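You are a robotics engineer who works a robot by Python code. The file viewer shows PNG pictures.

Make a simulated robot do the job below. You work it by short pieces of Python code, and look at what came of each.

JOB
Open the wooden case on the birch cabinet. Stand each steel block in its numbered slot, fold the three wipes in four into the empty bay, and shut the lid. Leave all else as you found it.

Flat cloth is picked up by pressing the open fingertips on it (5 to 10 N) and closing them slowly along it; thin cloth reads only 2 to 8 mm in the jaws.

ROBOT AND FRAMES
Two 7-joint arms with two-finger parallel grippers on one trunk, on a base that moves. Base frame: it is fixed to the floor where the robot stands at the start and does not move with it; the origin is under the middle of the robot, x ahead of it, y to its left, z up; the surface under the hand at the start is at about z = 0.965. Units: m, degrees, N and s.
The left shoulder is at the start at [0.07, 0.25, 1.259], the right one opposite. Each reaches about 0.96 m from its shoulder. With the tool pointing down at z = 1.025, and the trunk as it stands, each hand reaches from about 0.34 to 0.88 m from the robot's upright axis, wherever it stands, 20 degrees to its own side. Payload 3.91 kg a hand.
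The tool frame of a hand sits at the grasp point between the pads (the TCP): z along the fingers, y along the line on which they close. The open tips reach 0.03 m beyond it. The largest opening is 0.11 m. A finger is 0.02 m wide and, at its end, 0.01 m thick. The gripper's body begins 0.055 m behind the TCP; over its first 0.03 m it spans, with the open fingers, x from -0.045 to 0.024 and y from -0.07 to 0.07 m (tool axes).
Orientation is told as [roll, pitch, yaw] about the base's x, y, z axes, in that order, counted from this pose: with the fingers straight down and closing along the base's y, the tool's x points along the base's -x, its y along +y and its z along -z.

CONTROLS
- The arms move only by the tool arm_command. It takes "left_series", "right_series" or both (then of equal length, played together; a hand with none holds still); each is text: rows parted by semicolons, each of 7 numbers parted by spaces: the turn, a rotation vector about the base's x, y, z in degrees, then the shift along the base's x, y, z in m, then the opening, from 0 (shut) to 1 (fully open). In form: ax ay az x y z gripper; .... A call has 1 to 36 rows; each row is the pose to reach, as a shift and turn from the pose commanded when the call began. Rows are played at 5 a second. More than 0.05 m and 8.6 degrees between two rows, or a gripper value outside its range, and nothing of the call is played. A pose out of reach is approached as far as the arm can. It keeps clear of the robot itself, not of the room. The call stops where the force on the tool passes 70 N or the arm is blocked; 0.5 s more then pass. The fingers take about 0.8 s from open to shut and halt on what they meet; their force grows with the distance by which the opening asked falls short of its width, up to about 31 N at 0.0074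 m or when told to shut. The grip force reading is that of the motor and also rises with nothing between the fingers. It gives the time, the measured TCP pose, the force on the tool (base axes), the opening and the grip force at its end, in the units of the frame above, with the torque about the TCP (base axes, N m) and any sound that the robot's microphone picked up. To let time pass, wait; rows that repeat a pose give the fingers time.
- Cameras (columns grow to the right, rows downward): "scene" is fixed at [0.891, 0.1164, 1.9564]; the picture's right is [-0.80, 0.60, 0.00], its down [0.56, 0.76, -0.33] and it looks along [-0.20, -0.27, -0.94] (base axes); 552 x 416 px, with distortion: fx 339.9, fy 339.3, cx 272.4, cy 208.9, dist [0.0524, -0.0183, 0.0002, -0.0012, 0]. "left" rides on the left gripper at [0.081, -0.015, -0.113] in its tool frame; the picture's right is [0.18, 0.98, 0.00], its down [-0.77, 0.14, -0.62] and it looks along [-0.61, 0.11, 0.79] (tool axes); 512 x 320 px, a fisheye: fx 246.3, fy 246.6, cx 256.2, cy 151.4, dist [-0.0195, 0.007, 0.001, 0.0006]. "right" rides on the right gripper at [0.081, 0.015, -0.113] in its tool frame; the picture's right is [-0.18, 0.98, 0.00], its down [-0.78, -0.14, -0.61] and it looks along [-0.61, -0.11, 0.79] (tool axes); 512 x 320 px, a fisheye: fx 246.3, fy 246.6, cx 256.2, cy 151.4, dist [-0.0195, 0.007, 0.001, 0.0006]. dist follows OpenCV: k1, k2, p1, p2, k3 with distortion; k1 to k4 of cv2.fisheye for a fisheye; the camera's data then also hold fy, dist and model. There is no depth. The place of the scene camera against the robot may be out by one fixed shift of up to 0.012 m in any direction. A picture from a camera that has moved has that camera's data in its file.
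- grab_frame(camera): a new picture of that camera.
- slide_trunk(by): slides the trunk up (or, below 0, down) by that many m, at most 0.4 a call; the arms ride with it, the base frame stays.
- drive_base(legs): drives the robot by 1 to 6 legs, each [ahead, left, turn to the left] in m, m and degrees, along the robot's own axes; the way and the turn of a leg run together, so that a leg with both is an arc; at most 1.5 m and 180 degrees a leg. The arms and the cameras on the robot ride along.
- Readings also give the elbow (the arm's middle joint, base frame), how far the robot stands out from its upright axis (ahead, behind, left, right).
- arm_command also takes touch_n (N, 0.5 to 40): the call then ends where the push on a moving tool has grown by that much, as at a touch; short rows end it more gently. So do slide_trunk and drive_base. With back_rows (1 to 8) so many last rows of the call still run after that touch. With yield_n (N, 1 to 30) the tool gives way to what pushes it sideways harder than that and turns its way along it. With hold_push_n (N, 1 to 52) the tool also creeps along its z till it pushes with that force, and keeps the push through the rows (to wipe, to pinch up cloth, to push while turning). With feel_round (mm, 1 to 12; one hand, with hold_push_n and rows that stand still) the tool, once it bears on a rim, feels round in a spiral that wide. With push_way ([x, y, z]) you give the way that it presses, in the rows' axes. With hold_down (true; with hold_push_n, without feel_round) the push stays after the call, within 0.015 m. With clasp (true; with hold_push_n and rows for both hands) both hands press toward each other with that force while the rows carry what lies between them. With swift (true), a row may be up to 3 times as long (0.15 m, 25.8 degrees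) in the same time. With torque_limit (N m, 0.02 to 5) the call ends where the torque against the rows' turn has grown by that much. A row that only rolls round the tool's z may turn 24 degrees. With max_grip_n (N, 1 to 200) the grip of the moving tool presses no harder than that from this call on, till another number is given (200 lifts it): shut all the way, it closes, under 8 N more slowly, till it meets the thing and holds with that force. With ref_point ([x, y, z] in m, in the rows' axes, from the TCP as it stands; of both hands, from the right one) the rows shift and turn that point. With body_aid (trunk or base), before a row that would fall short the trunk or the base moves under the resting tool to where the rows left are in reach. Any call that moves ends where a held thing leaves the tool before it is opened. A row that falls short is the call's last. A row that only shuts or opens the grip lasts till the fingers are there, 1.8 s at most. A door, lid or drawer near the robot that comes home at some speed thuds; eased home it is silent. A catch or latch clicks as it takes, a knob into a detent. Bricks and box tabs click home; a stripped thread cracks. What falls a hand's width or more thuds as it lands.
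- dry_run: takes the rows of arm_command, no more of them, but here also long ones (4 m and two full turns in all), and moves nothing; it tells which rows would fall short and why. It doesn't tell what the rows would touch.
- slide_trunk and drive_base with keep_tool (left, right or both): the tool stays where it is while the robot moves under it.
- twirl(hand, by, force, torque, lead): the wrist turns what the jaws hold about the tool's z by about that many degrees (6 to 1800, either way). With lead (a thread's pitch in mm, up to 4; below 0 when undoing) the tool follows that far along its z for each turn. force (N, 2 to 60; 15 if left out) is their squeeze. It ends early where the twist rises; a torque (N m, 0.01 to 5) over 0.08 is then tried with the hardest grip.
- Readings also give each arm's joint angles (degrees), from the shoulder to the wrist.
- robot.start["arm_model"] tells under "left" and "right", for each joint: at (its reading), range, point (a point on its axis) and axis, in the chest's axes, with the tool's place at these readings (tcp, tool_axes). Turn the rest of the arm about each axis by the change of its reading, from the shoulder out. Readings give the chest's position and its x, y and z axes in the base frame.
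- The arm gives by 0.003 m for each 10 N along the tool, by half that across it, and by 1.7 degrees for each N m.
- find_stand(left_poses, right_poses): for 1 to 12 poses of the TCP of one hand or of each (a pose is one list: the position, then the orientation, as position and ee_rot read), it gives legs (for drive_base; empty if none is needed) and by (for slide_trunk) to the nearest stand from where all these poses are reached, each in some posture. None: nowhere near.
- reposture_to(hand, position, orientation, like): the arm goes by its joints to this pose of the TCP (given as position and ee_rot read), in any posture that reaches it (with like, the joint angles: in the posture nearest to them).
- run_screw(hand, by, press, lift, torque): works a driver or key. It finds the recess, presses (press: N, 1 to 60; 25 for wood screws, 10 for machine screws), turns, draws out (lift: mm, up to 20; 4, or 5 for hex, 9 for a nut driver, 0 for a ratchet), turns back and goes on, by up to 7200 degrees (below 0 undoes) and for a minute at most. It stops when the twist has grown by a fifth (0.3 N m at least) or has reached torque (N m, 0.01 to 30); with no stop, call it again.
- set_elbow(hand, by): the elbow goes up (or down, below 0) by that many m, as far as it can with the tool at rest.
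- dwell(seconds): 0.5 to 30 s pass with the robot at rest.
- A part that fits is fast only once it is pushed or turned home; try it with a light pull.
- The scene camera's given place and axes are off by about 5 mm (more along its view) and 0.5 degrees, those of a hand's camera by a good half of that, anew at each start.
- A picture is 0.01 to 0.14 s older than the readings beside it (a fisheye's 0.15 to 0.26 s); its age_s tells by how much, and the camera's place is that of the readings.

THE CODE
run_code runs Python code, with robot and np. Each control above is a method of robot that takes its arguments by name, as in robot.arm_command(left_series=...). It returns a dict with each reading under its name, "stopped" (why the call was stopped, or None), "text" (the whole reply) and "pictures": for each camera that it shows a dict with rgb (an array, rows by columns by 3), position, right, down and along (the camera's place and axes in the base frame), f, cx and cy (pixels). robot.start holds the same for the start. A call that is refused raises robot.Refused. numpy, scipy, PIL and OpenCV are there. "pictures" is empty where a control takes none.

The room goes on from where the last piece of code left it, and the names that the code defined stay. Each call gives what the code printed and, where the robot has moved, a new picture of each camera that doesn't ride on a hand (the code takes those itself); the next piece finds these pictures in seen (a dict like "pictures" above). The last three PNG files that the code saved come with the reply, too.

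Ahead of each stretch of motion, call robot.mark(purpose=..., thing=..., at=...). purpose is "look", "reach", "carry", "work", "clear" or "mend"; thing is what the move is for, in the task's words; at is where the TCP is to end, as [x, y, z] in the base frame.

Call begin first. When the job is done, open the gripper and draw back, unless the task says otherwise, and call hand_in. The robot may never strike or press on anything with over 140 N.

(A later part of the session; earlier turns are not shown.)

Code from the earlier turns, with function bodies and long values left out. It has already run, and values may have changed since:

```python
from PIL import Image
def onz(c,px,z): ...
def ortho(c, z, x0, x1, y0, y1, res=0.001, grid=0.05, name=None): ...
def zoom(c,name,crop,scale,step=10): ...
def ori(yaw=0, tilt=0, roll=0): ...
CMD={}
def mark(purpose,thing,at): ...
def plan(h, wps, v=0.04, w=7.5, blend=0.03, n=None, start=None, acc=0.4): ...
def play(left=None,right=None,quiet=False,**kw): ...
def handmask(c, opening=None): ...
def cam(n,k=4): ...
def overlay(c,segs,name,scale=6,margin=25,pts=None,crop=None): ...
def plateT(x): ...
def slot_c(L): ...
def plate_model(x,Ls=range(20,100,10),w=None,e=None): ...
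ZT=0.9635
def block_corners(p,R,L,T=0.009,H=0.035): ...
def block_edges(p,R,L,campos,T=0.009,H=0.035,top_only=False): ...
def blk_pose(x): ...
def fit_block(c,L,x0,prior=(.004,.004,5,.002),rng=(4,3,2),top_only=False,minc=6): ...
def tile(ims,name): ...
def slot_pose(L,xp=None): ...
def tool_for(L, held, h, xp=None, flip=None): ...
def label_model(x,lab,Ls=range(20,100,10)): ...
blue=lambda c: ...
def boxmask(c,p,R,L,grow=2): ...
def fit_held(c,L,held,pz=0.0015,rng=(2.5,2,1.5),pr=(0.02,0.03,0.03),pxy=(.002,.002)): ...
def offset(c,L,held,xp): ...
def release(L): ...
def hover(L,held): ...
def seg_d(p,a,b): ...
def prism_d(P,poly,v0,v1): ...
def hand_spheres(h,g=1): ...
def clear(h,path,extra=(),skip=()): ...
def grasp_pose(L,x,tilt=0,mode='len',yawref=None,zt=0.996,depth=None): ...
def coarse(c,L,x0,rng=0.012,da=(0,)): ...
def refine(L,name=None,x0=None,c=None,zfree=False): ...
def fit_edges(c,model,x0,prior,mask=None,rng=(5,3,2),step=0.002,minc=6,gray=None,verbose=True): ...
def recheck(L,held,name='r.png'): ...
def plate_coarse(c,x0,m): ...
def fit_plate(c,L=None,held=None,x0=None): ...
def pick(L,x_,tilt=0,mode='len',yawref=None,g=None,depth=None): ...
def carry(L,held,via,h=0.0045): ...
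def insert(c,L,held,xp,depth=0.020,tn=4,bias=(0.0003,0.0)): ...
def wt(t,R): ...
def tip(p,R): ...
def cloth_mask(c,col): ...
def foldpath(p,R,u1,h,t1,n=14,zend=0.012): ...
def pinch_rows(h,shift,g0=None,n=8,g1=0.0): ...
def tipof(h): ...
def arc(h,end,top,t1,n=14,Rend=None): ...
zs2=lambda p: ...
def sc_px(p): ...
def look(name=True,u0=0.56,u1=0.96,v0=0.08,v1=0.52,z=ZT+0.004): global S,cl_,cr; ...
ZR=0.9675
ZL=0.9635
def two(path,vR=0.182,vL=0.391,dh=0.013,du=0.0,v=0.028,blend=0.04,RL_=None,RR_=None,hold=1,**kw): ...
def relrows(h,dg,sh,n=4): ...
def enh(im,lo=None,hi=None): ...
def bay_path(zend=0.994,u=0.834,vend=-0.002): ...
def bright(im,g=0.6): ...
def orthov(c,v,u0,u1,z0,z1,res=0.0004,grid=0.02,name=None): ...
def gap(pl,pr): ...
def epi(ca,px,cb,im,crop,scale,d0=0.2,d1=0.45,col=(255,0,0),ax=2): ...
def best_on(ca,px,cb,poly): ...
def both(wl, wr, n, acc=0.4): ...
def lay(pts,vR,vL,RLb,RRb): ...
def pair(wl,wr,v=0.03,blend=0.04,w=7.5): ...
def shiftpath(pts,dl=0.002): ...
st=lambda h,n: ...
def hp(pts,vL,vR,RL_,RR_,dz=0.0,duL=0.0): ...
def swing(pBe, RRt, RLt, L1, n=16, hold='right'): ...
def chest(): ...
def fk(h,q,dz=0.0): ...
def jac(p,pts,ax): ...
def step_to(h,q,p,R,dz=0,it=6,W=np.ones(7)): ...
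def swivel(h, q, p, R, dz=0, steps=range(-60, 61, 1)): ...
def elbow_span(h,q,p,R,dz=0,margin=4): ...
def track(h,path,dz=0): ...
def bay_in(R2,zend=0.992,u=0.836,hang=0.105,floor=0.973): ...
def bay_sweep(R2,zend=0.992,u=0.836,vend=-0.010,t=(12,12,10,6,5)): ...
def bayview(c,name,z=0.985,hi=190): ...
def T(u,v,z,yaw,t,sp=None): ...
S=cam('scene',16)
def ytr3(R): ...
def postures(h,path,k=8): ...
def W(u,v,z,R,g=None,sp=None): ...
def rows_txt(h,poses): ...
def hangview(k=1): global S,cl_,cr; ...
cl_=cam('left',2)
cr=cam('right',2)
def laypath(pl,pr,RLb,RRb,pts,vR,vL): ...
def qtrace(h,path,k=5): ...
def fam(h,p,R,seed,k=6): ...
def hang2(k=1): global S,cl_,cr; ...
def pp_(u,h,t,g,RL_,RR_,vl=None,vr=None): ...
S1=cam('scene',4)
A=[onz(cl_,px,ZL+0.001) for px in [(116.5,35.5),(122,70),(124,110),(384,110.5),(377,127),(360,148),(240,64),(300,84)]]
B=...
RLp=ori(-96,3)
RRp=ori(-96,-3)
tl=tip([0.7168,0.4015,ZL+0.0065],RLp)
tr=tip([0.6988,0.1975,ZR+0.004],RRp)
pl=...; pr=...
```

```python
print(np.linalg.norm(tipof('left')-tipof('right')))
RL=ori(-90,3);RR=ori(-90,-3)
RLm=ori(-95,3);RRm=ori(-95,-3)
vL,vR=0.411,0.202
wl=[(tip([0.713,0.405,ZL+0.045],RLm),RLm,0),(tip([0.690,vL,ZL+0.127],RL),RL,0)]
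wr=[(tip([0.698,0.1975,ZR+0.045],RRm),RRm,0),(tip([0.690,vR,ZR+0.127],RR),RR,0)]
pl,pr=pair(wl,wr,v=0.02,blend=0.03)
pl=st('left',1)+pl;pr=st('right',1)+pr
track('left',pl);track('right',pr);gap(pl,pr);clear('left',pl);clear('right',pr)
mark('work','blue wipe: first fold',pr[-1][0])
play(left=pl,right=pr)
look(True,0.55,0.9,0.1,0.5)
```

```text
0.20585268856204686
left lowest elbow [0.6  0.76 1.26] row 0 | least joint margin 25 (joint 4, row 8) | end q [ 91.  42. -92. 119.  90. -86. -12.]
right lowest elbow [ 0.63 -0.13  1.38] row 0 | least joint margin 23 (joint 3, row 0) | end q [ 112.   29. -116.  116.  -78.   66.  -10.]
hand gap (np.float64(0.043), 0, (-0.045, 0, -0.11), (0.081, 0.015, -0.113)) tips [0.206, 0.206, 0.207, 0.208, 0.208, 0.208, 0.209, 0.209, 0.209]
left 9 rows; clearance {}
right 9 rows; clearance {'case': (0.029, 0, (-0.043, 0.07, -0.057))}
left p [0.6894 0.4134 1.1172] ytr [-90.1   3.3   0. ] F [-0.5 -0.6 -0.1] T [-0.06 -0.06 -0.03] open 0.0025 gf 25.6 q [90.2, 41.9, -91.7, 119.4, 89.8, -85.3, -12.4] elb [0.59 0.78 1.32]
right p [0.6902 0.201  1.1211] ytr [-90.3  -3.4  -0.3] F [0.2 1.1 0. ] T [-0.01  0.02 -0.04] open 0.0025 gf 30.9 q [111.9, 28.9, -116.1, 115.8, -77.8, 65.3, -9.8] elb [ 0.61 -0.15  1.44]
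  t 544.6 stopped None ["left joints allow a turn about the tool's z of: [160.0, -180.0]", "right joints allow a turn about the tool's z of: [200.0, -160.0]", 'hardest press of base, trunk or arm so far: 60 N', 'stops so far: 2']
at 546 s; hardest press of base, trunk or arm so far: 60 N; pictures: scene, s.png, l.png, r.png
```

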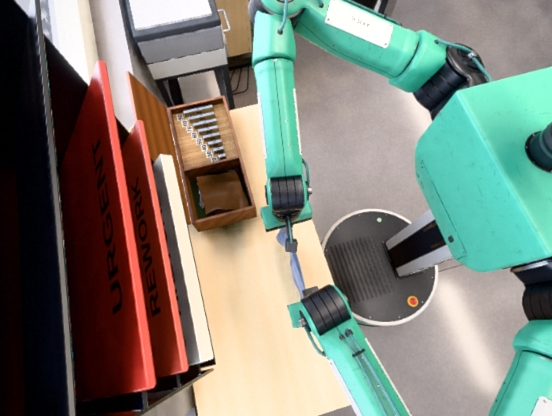

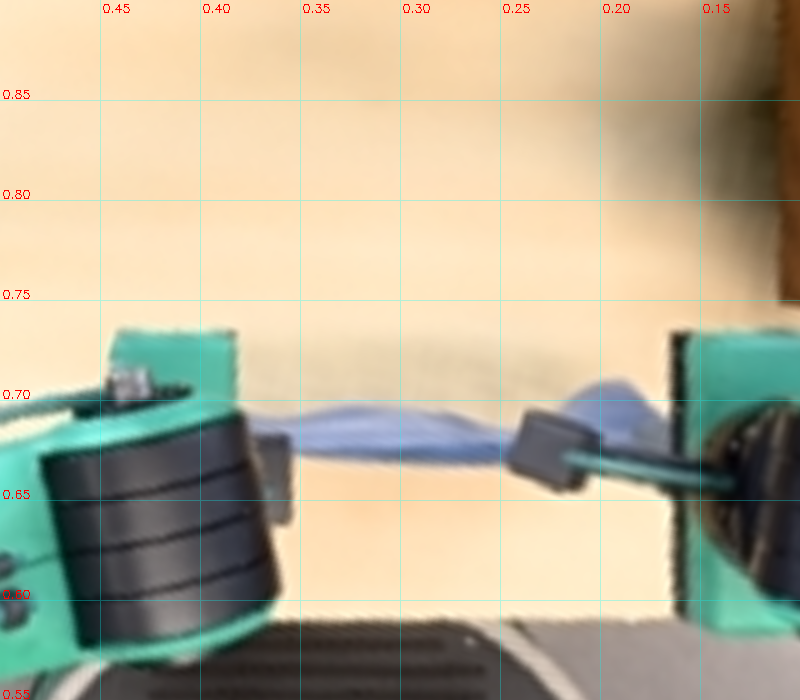

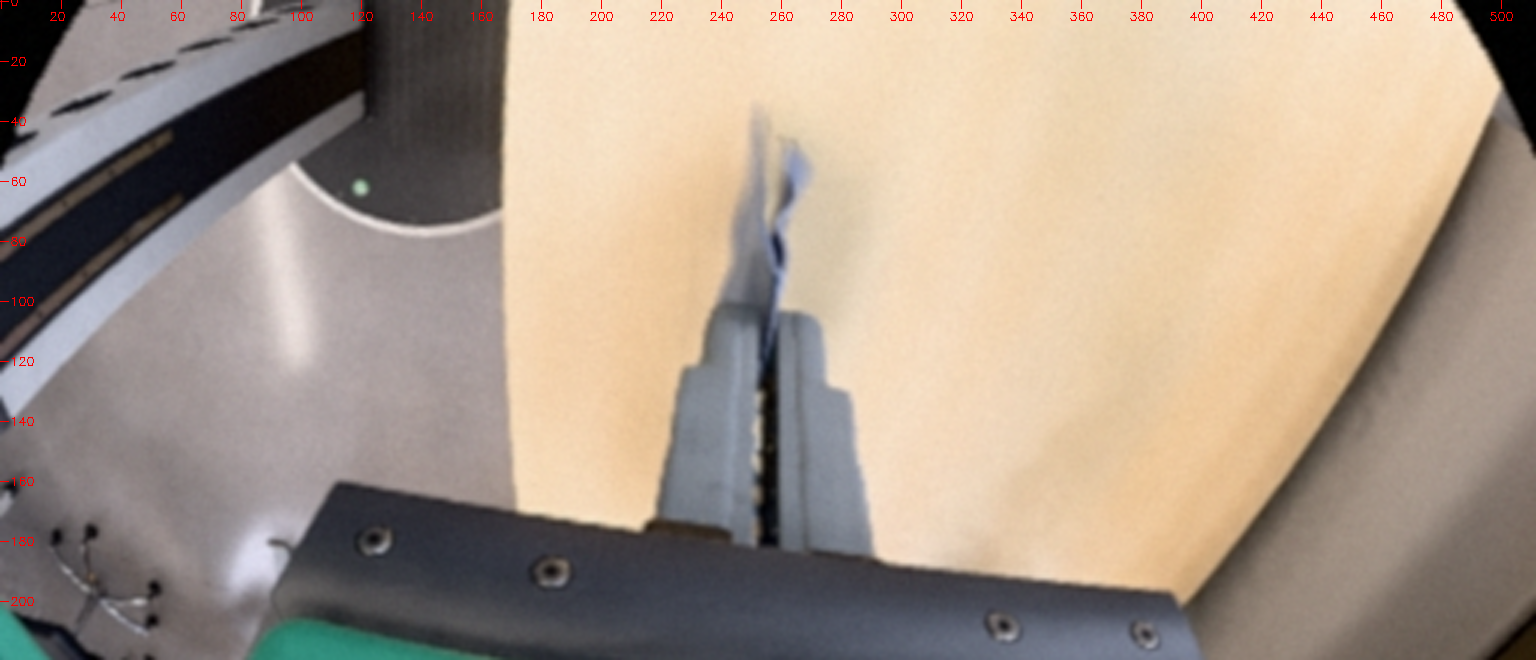

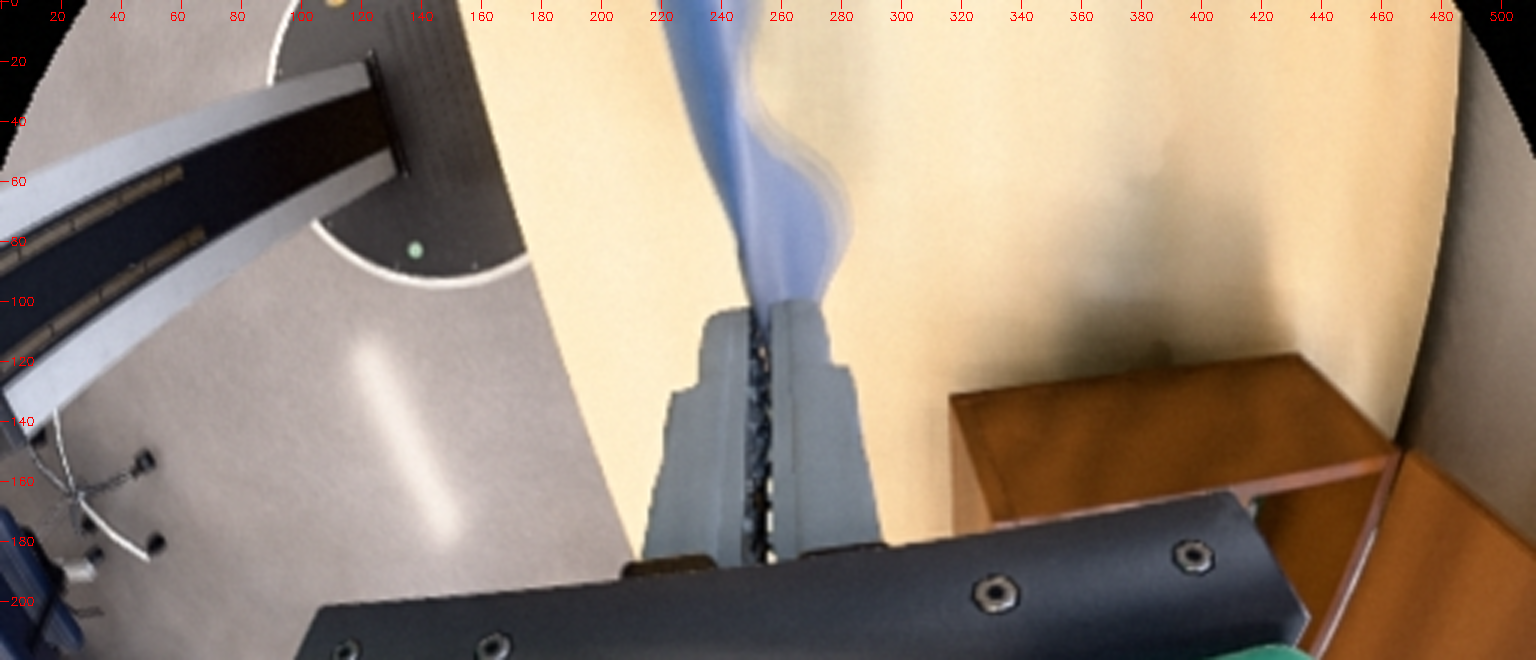

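```python
wl,wr=hp([(0.700,0.106),(0.722,0.082),(0.748,0.056),(0.785,0.029),(0.808,0.016)],vL,vR,RL,RR)
pl,pr=pair(wl,wr,v=0.017,blend=0.04)
track('left',pl);track('right',pr);gap(pl,pr);clear('left',pl);clear('right',pr)
mark('work','blue wipe: first fold',pr[-1][0])
play(left=pl,right=pr)
look(True,0.6,0.9,0.1,0.5)
```

```text
left lowest elbow [0.61 0.74 1.27] row 10 | least joint margin 25 (joint 4, row 0) | end q [ 82.  34. -96.  95.  84. -77. -28.]
right lowest elbow [ 0.65 -0.1   1.37] row 10 | least joint margin 27 (joint 3, row 8) | end q [  99.   22. -119.   92.  -81.   61.  -25.]
hand gap (np.float64(0.047), 10, (-0.045, 0, -0.11), (0.081, 0.015, -0.113)) tips [0.209, 0.209, 0.209, 0.209, 0.209, 0.209, 0.209, 0.209, 0.209, 0.209, 0.209]
left 11 rows; clearance {'rack': (0.059, 10, (0, 0, -0.19))}
right 11 rows; clearance {'rack': (0.056, 10, (0, 0, -0.19)), 'case': (0.045, 10, (-0.043, 0, -0.057))}
left p [0.8069 0.4132 1.0061] ytr [-90.1   3.2   0. ] F [-0.7  0.1 -0.1] T [-0.06 -0.04 -0.02] open 0.0025 gf 25.3 q [81.5, 34.0, -95.8, 94.7, 83.2, -77.1, -28.3] elb [0.61 0.74 1.26]
right p [0.8074 0.2009 1.0102] ytr [-89.9  -3.2  -0.1] F [-0.1  0.5  1. ] T [-0.03  0.01 -0.04] open 0.0025 gf 30.8 q [98.2, 22.1, -119.1, 91.5, -80.9, 61.1, -25.3] elb [ 0.65 -0.11  1.36]
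  t 549.0 stopped None ["left joints allow a turn about the tool's z of: [140.0, -200.0]", "right joints allow a turn about the tool's z of: [210.0, -140.0]", 'hardest press of base, trunk or arm so far: 60 N', 'stops so far: 2']
at 549 s; hardest press of base, trunk or arm so far: 60 N; pictures: scene, s.png, l.png, r.png
```

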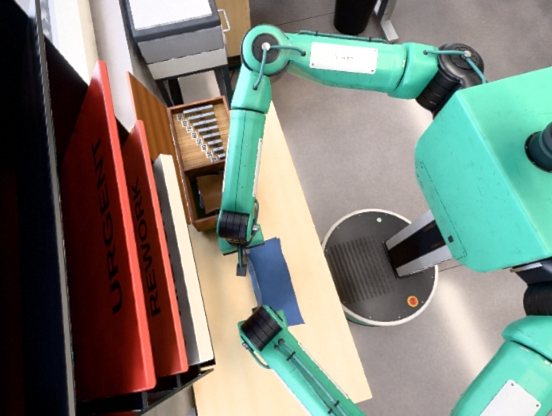

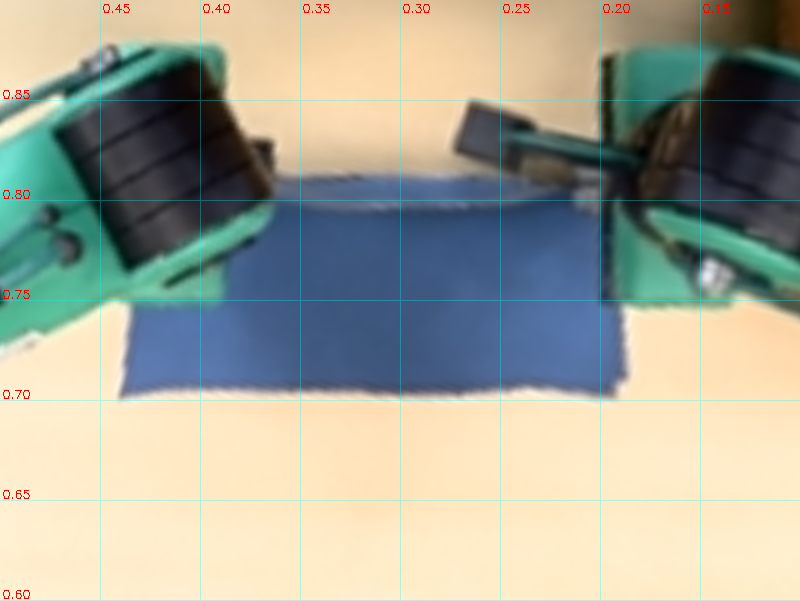

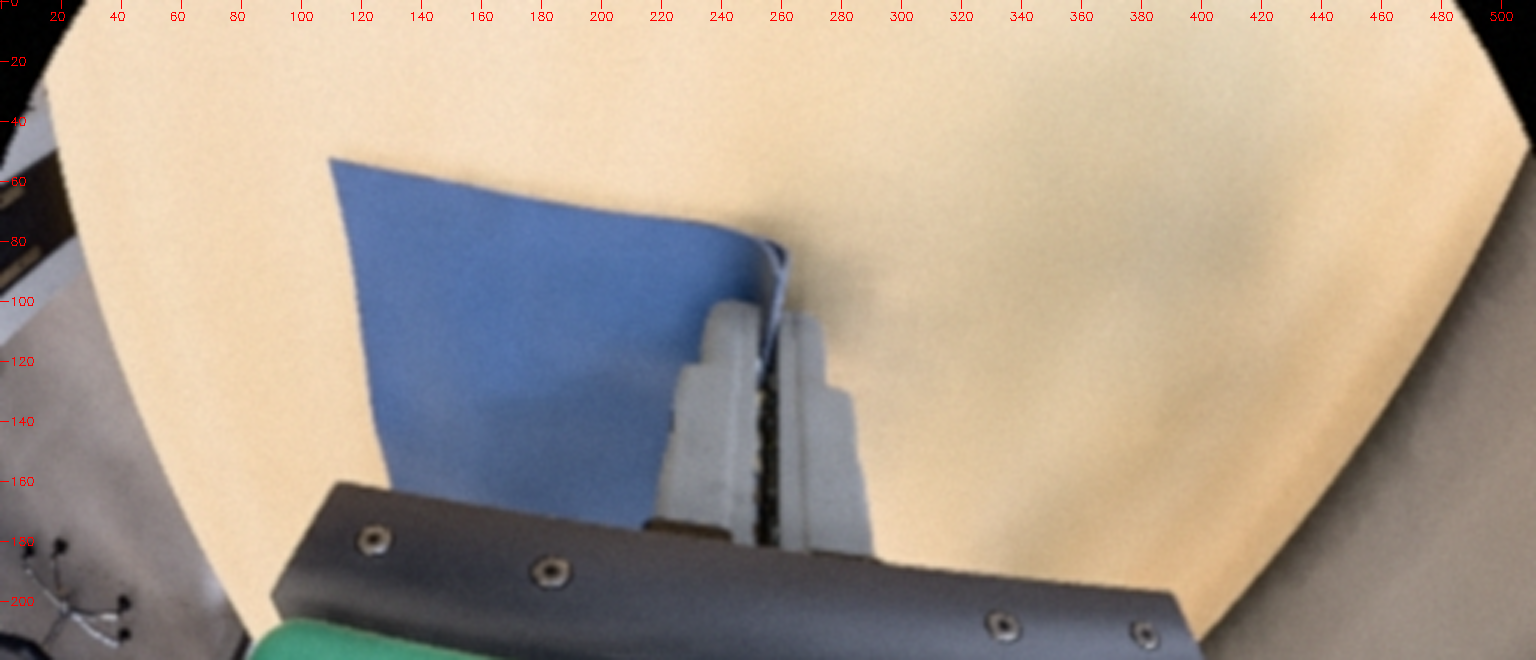

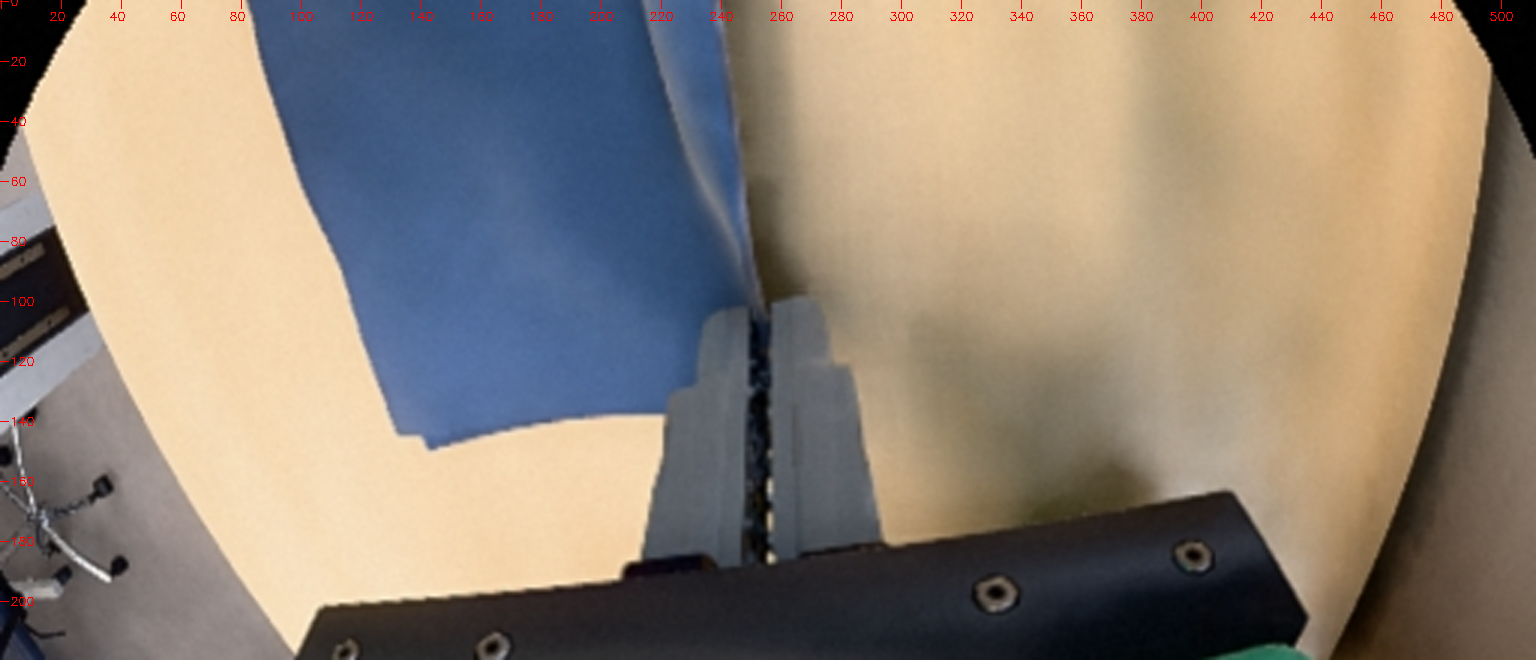

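```python
pL,RL=CMD['left'];pR,RR=CMD['right']
relL=[(pL+[0.006,0,0],RL,0.14),(pL+[0.012,0,0.001],RL,0.28),(pL+[0.012,0,0.004],RL,0.28)]
relR=[(pR+[0.006,0,0],RR,0.14),(pR+[0.012,0,0.001],RR,0.28),(pR+[0.012,0,0.004],RR,0.28)]
Rh=ori(-75,28)
pl=relL+plan('left',[(pL+[0.006,0.005,0.055],RL,0.28,0.025),([0.75,0.52,1.10],ori(-85,12),0.7),([0.66,0.63,1.13],Rh,1.0)],v=0.03,start=relL[-1])
R2=ori(4)
pr=relR+plan('right',[(pR+[0.006,0.004,0.052],RR,0.28,0.025),([0.782,0.232,1.068],ori(-55,-2),0.45),(tip([0.767,0.318,ZR+0.05],R2),R2,0.68)],v=0.03,start=relR[-1])
N=max(len(pl),len(pr));pl+= [pl[-1]]*(N-len(pl));pr+=[pr[-1]]*(N-len(pr))
track('left',pl);track('right',pr);gap(pl,pr);c=min(clear('left',pl),clear('right',pr))
assert c>0.015
mark('reach','blue wipe: middle of the folded strip',pr[-1][0])
play(left=pl,right=pr)
look(True,0.6,0.9,0.12,0.5)
ortho(cr,ZR+0.003,0.67,0.86,0.15,0.47,res=0.0003,grid=0.02,name='l.png');
```

```text
left lowest elbow [0.62 0.73 1.27] row 0 | least joint margin 21 (joint 4, row 18) | end q [ 83.  85. -85. 123. 106. -66. -41.]
right lowest elbow [ 0.67 -0.02  1.36] row 18 | least joint margin 28 (joint 3, row 0) | end q [  97.   10. -111.   90.  -82.   70. -107.]
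hand gap (np.float64(0.047), 4, (-0.045, 0, -0.11), (0.081, 0.015, -0.113)) tips [0.209, 0.209, 0.209, 0.209, 0.209, 0.214, 0.228, 0.246, 0.262, 0.278, 0.293, 0.307, 0.321, 0.335, 0.35, 0.35, 0.341, 0.331, 0.327]
left 19 rows; clearance {'rack': (0.026, 5, (0, 0, -0.19))}
right 19 rows; clearance {'rack': (0.026, 5, (0, 0, -0.19)), 'lid': (0.055, 1, (-0.043, 0.07, -0.057)), 'case': (0.045, 0, (-0.043, -0.07, -0.057))}
left p [0.6595 0.6308 1.1263] ytr [-75.2  28.1   0.1] F [-0.6  0.2 -0.2] T [-0.03 -0.07  0.04] open 0.11 gf 0.0 q [81.3, 85.2, -84.2, 123.0, 105.8, -66.0, -41.3] elb [0.33 0.93 1.31]
right p [0.767  0.3184 1.0446] ytr [ 4.  -0.3 -0.3] F [ 0.3 -0.2  0.6] T [ 0.02  0.03 -0.01] open 0.0732 gf 0.0 q [97.5, 9.4, -111.4, 89.6, -82.0, 70.3, -106.9] elb [ 0.67 -0.02  1.36]
  t 553.8 stopped None ["left joints allow a turn about the tool's z of: [130.0, -210.0]", "right joints allow a turn about the tool's z of: [300.0, -60.0]", 'hardest press of base, trunk or arm so far: 60 N', 'stops so far: 2']
at 554 s; hardest press of base, trunk or arm so far: 60 N; pictures: scene, s.png, r.png, l.png
```

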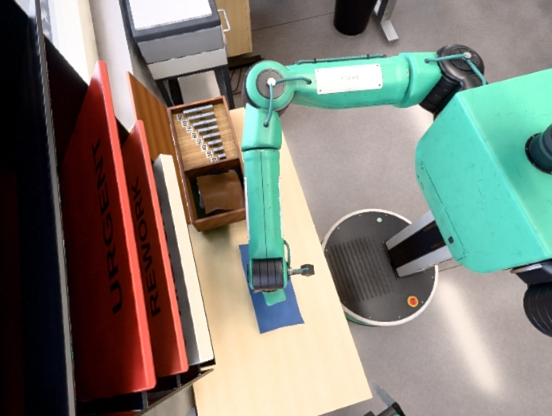

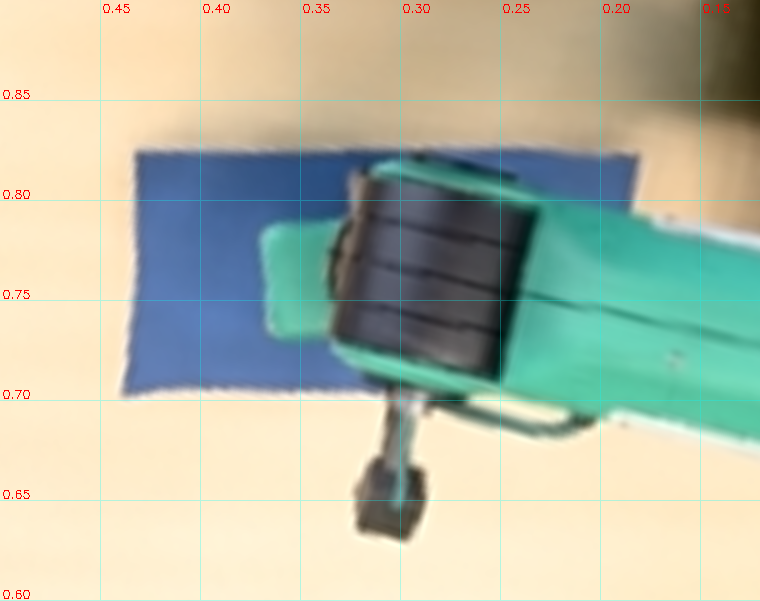

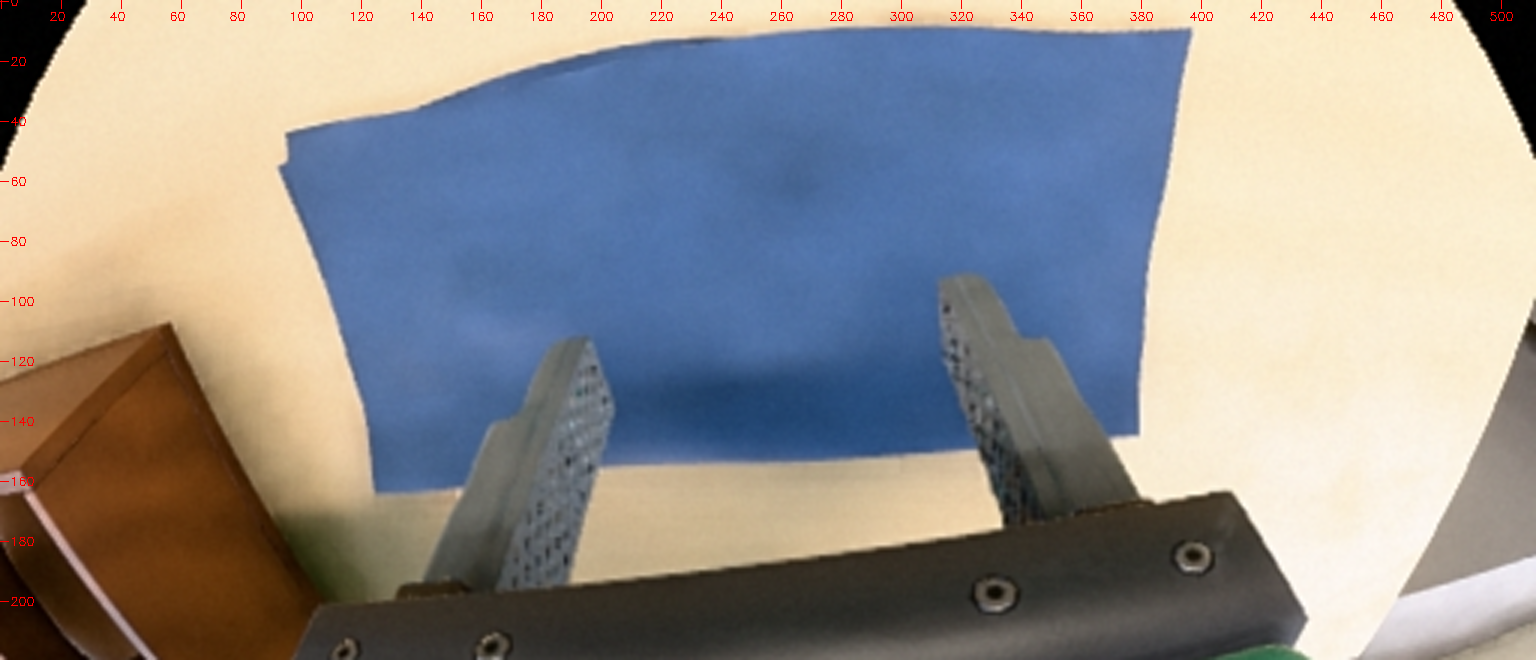

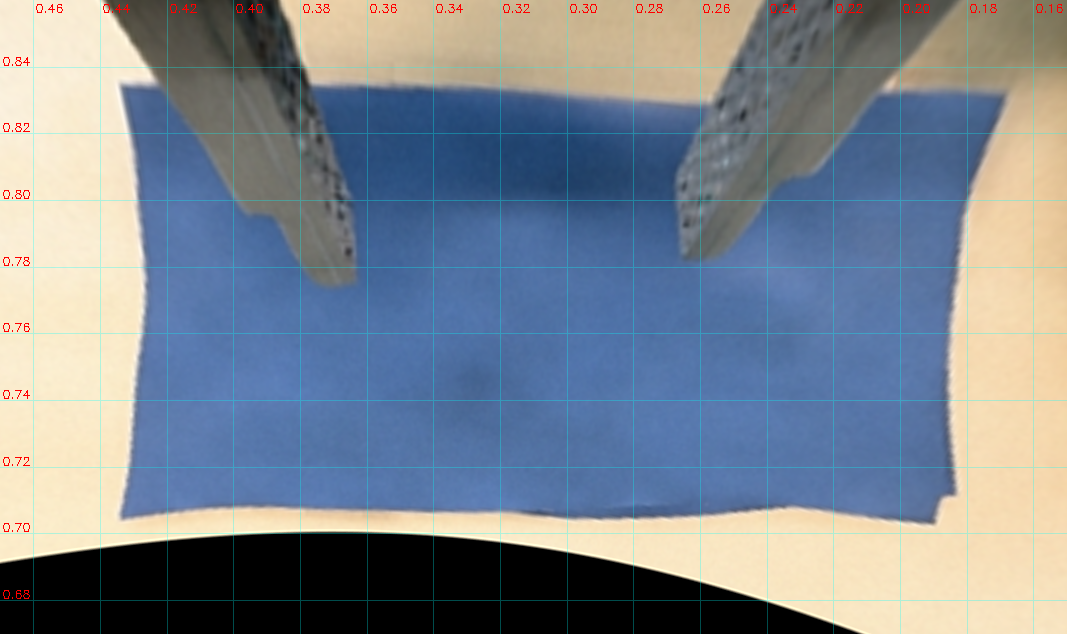

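```python
R2=ori(1.5)
pt=tip([0.769,0.311,ZR+0.005],R2)
pr=plan('right',[(pt+[0,0,0.012],R2,0.66),(pt,R2,0.66,0.008)],v=0.02)
track('right',pr)
mark('reach','blue wipe: middle of the folded strip',pt)
play(right=pr,quiet=True)
mark('work','blue wipe: pinch for the second fold',pt-[0,0,0.004])
play(right=st('right',4),hold_push_n=9,quiet=True)
play(right=pinch_rows('right',[0,0,0],n=10),hold_push_n=9)
look(True,0.6,0.9,0.12,0.5)
ortho(cr,ZR+0.003,0.67,0.86,0.15,0.47,res=0.0003,grid=0.02,name='l.png');
```

```text
right lowest elbow [ 0.67 -0.02  1.34] row 4 | least joint margin 32 (joint 2, row 4) | end q [  94.    9. -114.   89.  -85.   67. -104.]
right p [0.7686 0.3122 0.9994] ytr [ 1.6 -0.2 -0.1] F [0.8 1.  9.1] T [-0.02 -0.04 -0.01] open 0.0062 gf 4.0 q [93.6, 9.4, -113.5, 88.2, -85.4, 67.2, -104.6] elb [ 0.67 -0.02  1.33]
  t 565.5 stopped None ["right joints allow a turn about the tool's z of: [280.0, -60.0]", 'hardest press of base, trunk or arm so far: 60 N', 'stops so far: 2']
at 566 s; hardest press of base, trunk or arm so far: 60 N; pictures: scene, s.png, r.png, l.png
```

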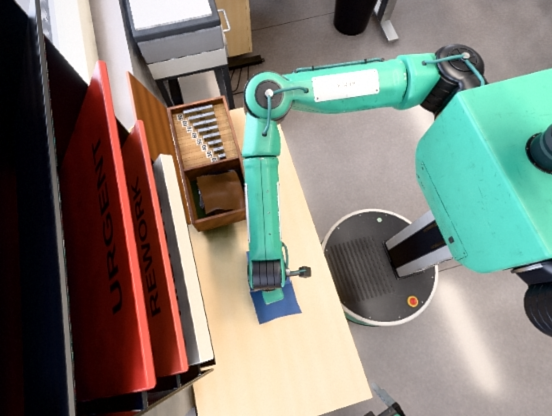

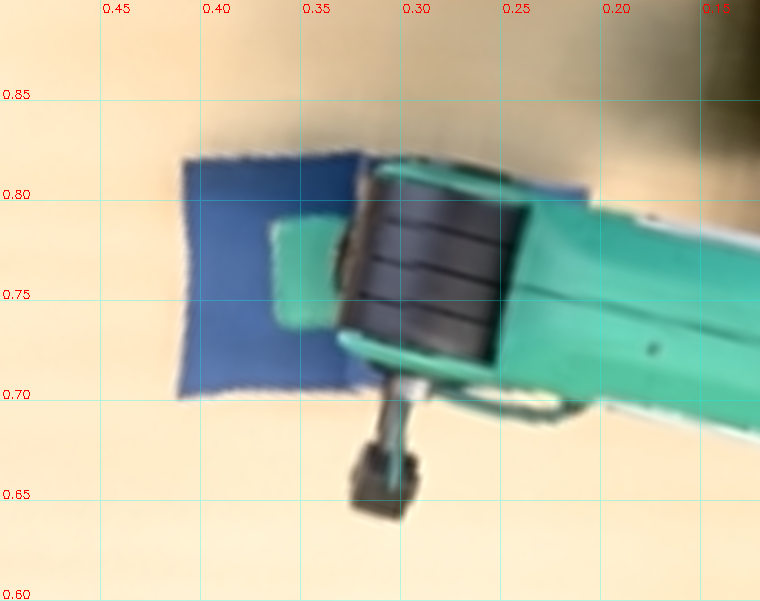

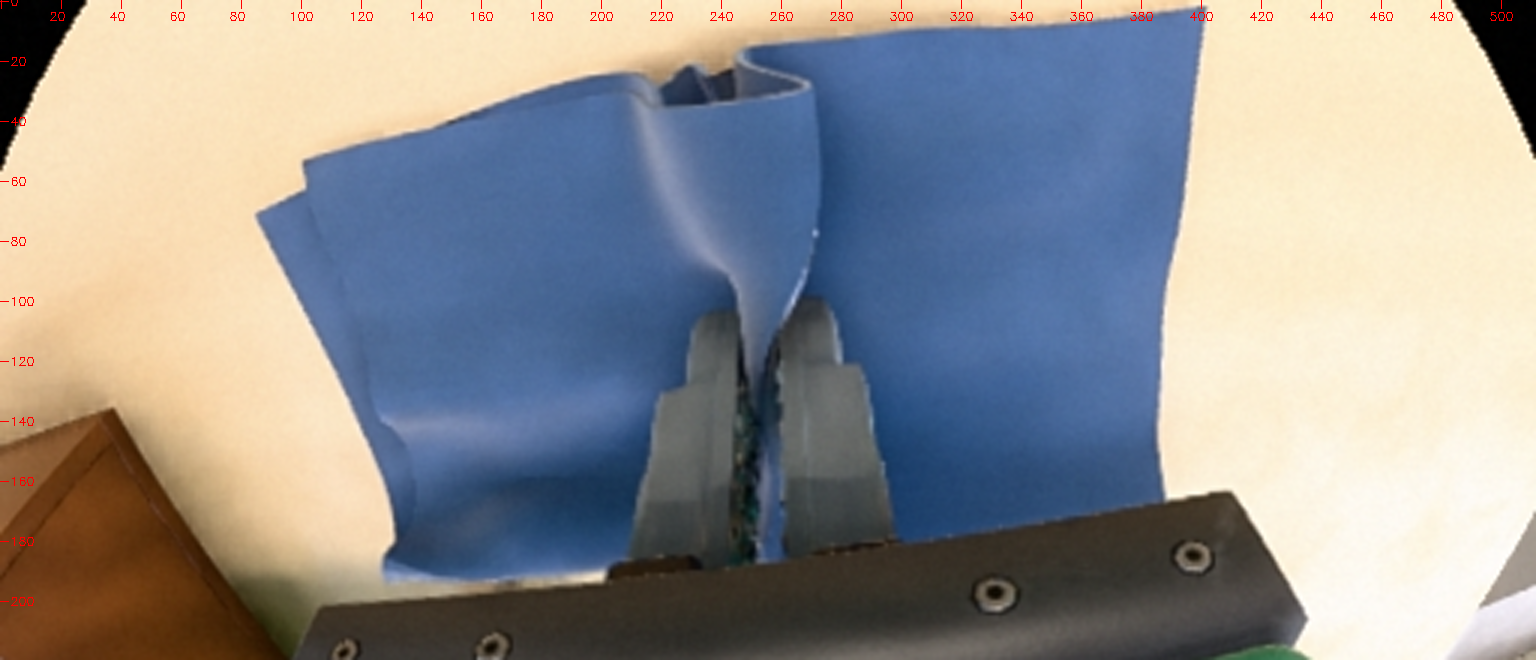

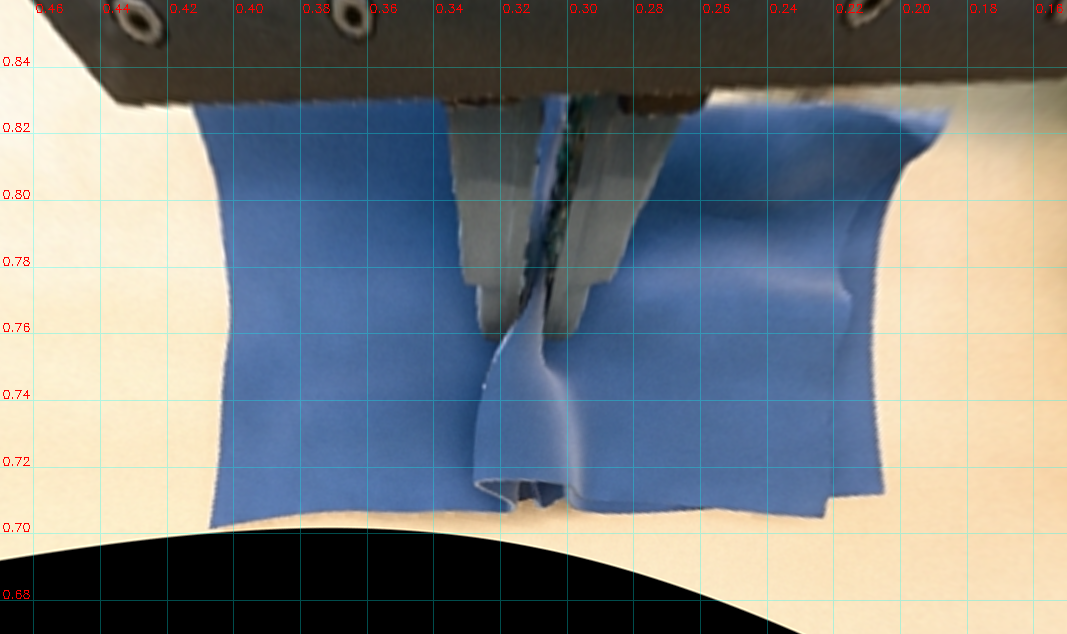

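```python
Ra=wt(8,ori(0))
pr=st('right',2)+plan('right',[(tip([0.769,0.311,ZR+0.07],ori(1.5)),ori(1.5),0),(tip([0.790,0.268,ZR+0.130],Ra),Ra,0)],v=0.021,blend=0.03)
track('right',pr);clear('right',pr)
mark('carry','blue wipe: second fold, to the bay',pr[-1][0])
play(right=pr)
look(True,0.6,0.96,0.0,0.45)
zoom(cl_,'l.png',(180,60,400,200),6,10);
```

```text
right lowest elbow [ 0.67 -0.02  1.33] row 0 | least joint margin 32 (joint 2, row 0) | end q [ 106.   18. -110.   98.  -85.   72. -102.]
right 11 rows; clearance {'rack': (0.059, 9, (0, 0, -0.19))}
right p [0.7861 0.2671 1.1237] ytr [-0.  8.  0.] F [-0.2  0.   0. ] T [-0.01 -0.03 -0.01] open 0.0031 gf 30.8 q [105.3, 17.7, -109.7, 97.7, -85.3, 71.6, -102.1] elb [ 0.65 -0.07  1.41]
  t 568.3 stopped None ["right joints allow a turn about the tool's z of: [290.0, -70.0]", 'hardest press of base, trunk or arm so far: 60 N', 'stops so far: 2']
at 569 s; hardest press of base, trunk or arm so far: 60 N; pictures: scene, s.png, r.png, l.png
```

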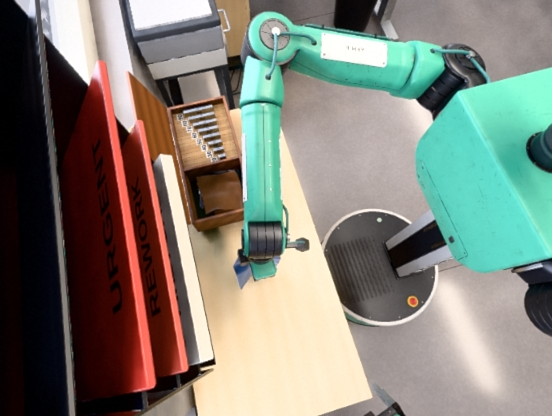

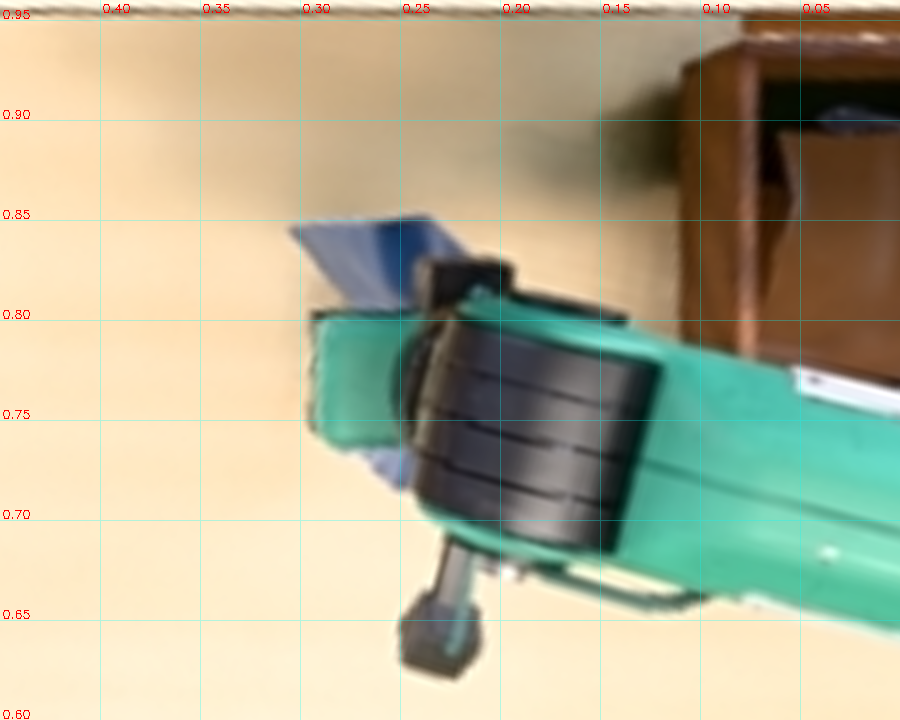

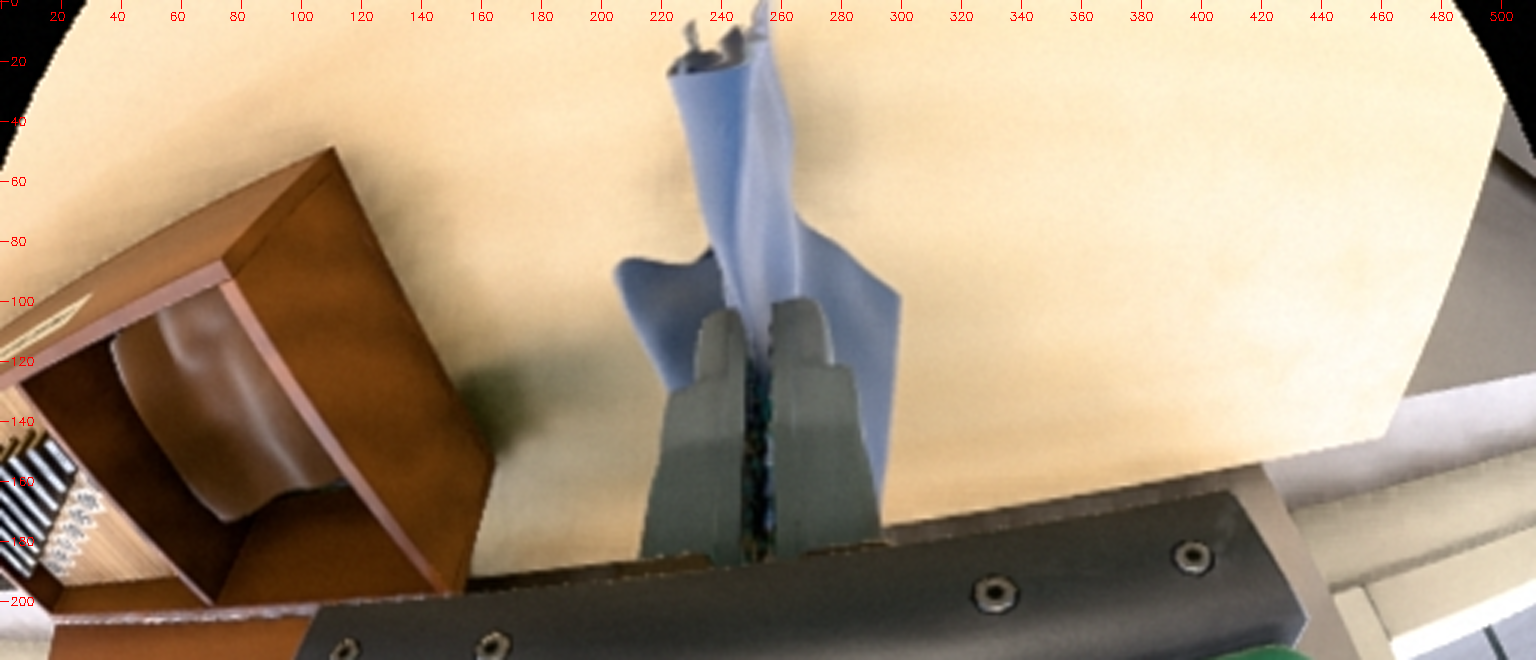

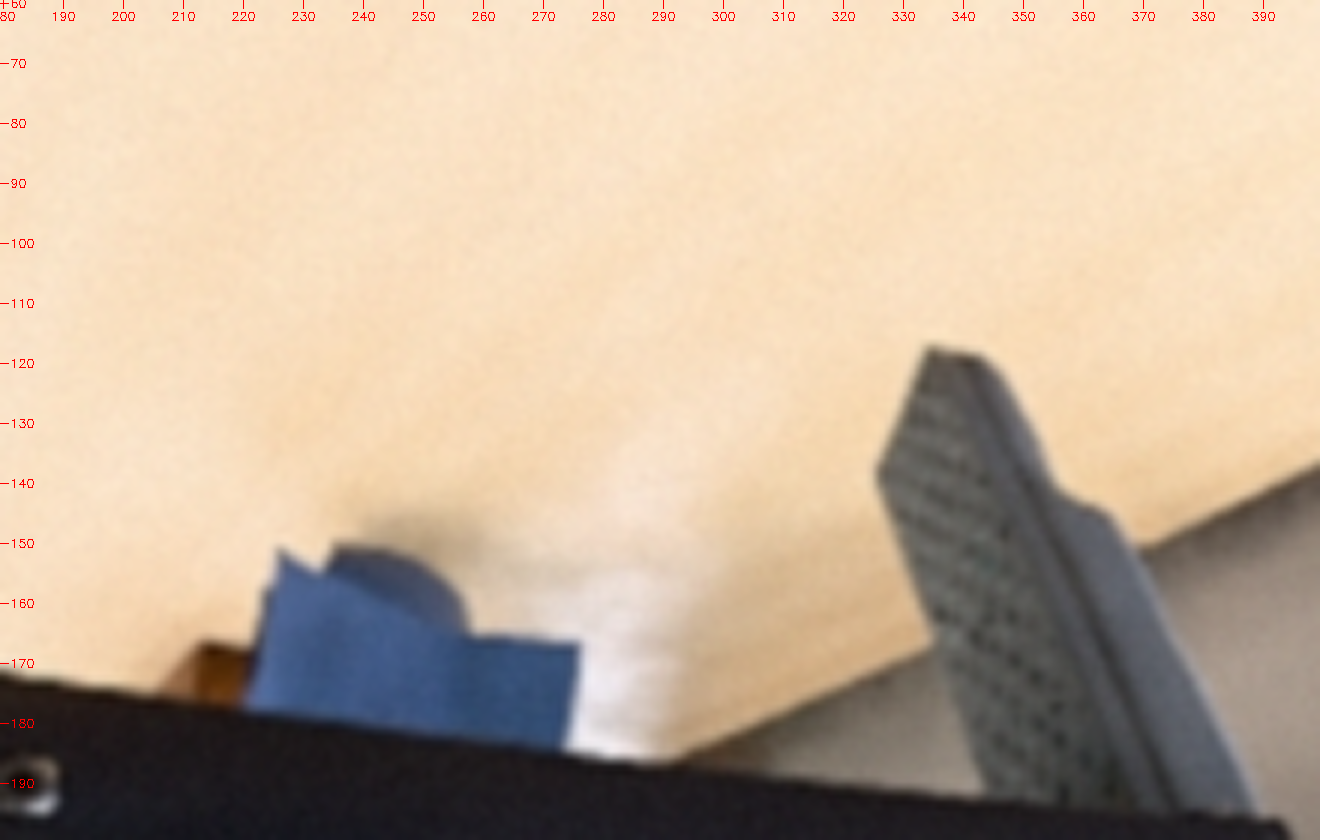

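```python
wps=[T(0.824,0.190,1.094,0,15),T(0.840,0.128,1.078,0,14),T(0.846,0.066,1.070,0,10,0.018),T(0.849,0.018,1.040,0,6,0.015),T(0.850,-0.018,1.019,0,5,0.012)]
pr=plan('right',wps,v=0.024,blend=0.03)
track('right',pr);c=clear('right',pr,skip=('case',))
assert c>0.02
mark('carry','blue wipe into the bay',pr[-1][0])
play(right=pr)
look(True,0.7,0.96,-0.1,0.2)
bayview(cr,'b.png',z=1.012,hi=220)
im=ortho(S,1.015,0.73,0.94,-0.08,0.13,res=0.00025,grid=0.02);Image.fromarray(enh(im,0,170)).save('c.png')
zoom(cr,'r.png',(100,0,500,220),3.6,20);
```

```text
right lowest elbow [ 0.56 -0.24  1.37] row 18 | least joint margin 29 (joint 3, row 18) | end q [ 101.   46. -118.   92.  -87.   66. -135.]
right 19 rows; clearance {'rack': (0.027, 9, (0, 0, -0.19)), 'lid': (0.038, 18, (-0.045, 0, -0.11))}
right p [ 0.8473 -0.0192  1.0454] ytr [-0.   5.2 -0.2] F [-0.1  0.2  0.2] T [ 0.01 -0.03 -0.01] open 0.0031 gf 31.1 q [100.8, 45.5, -118.2, 92.4, -87.1, 65.7, -134.8] elb [ 0.56 -0.24  1.36]
  t 573.1 stopped None ["right joints allow a turn about the tool's z of: [310.0, -30.0]", 'hardest press of base, trunk or arm so far: 60 N', 'stops so far: 2']
at 574 s; hardest press of base, trunk or arm so far: 60 N; pictures: scene, b.png, c.png, r.png
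```

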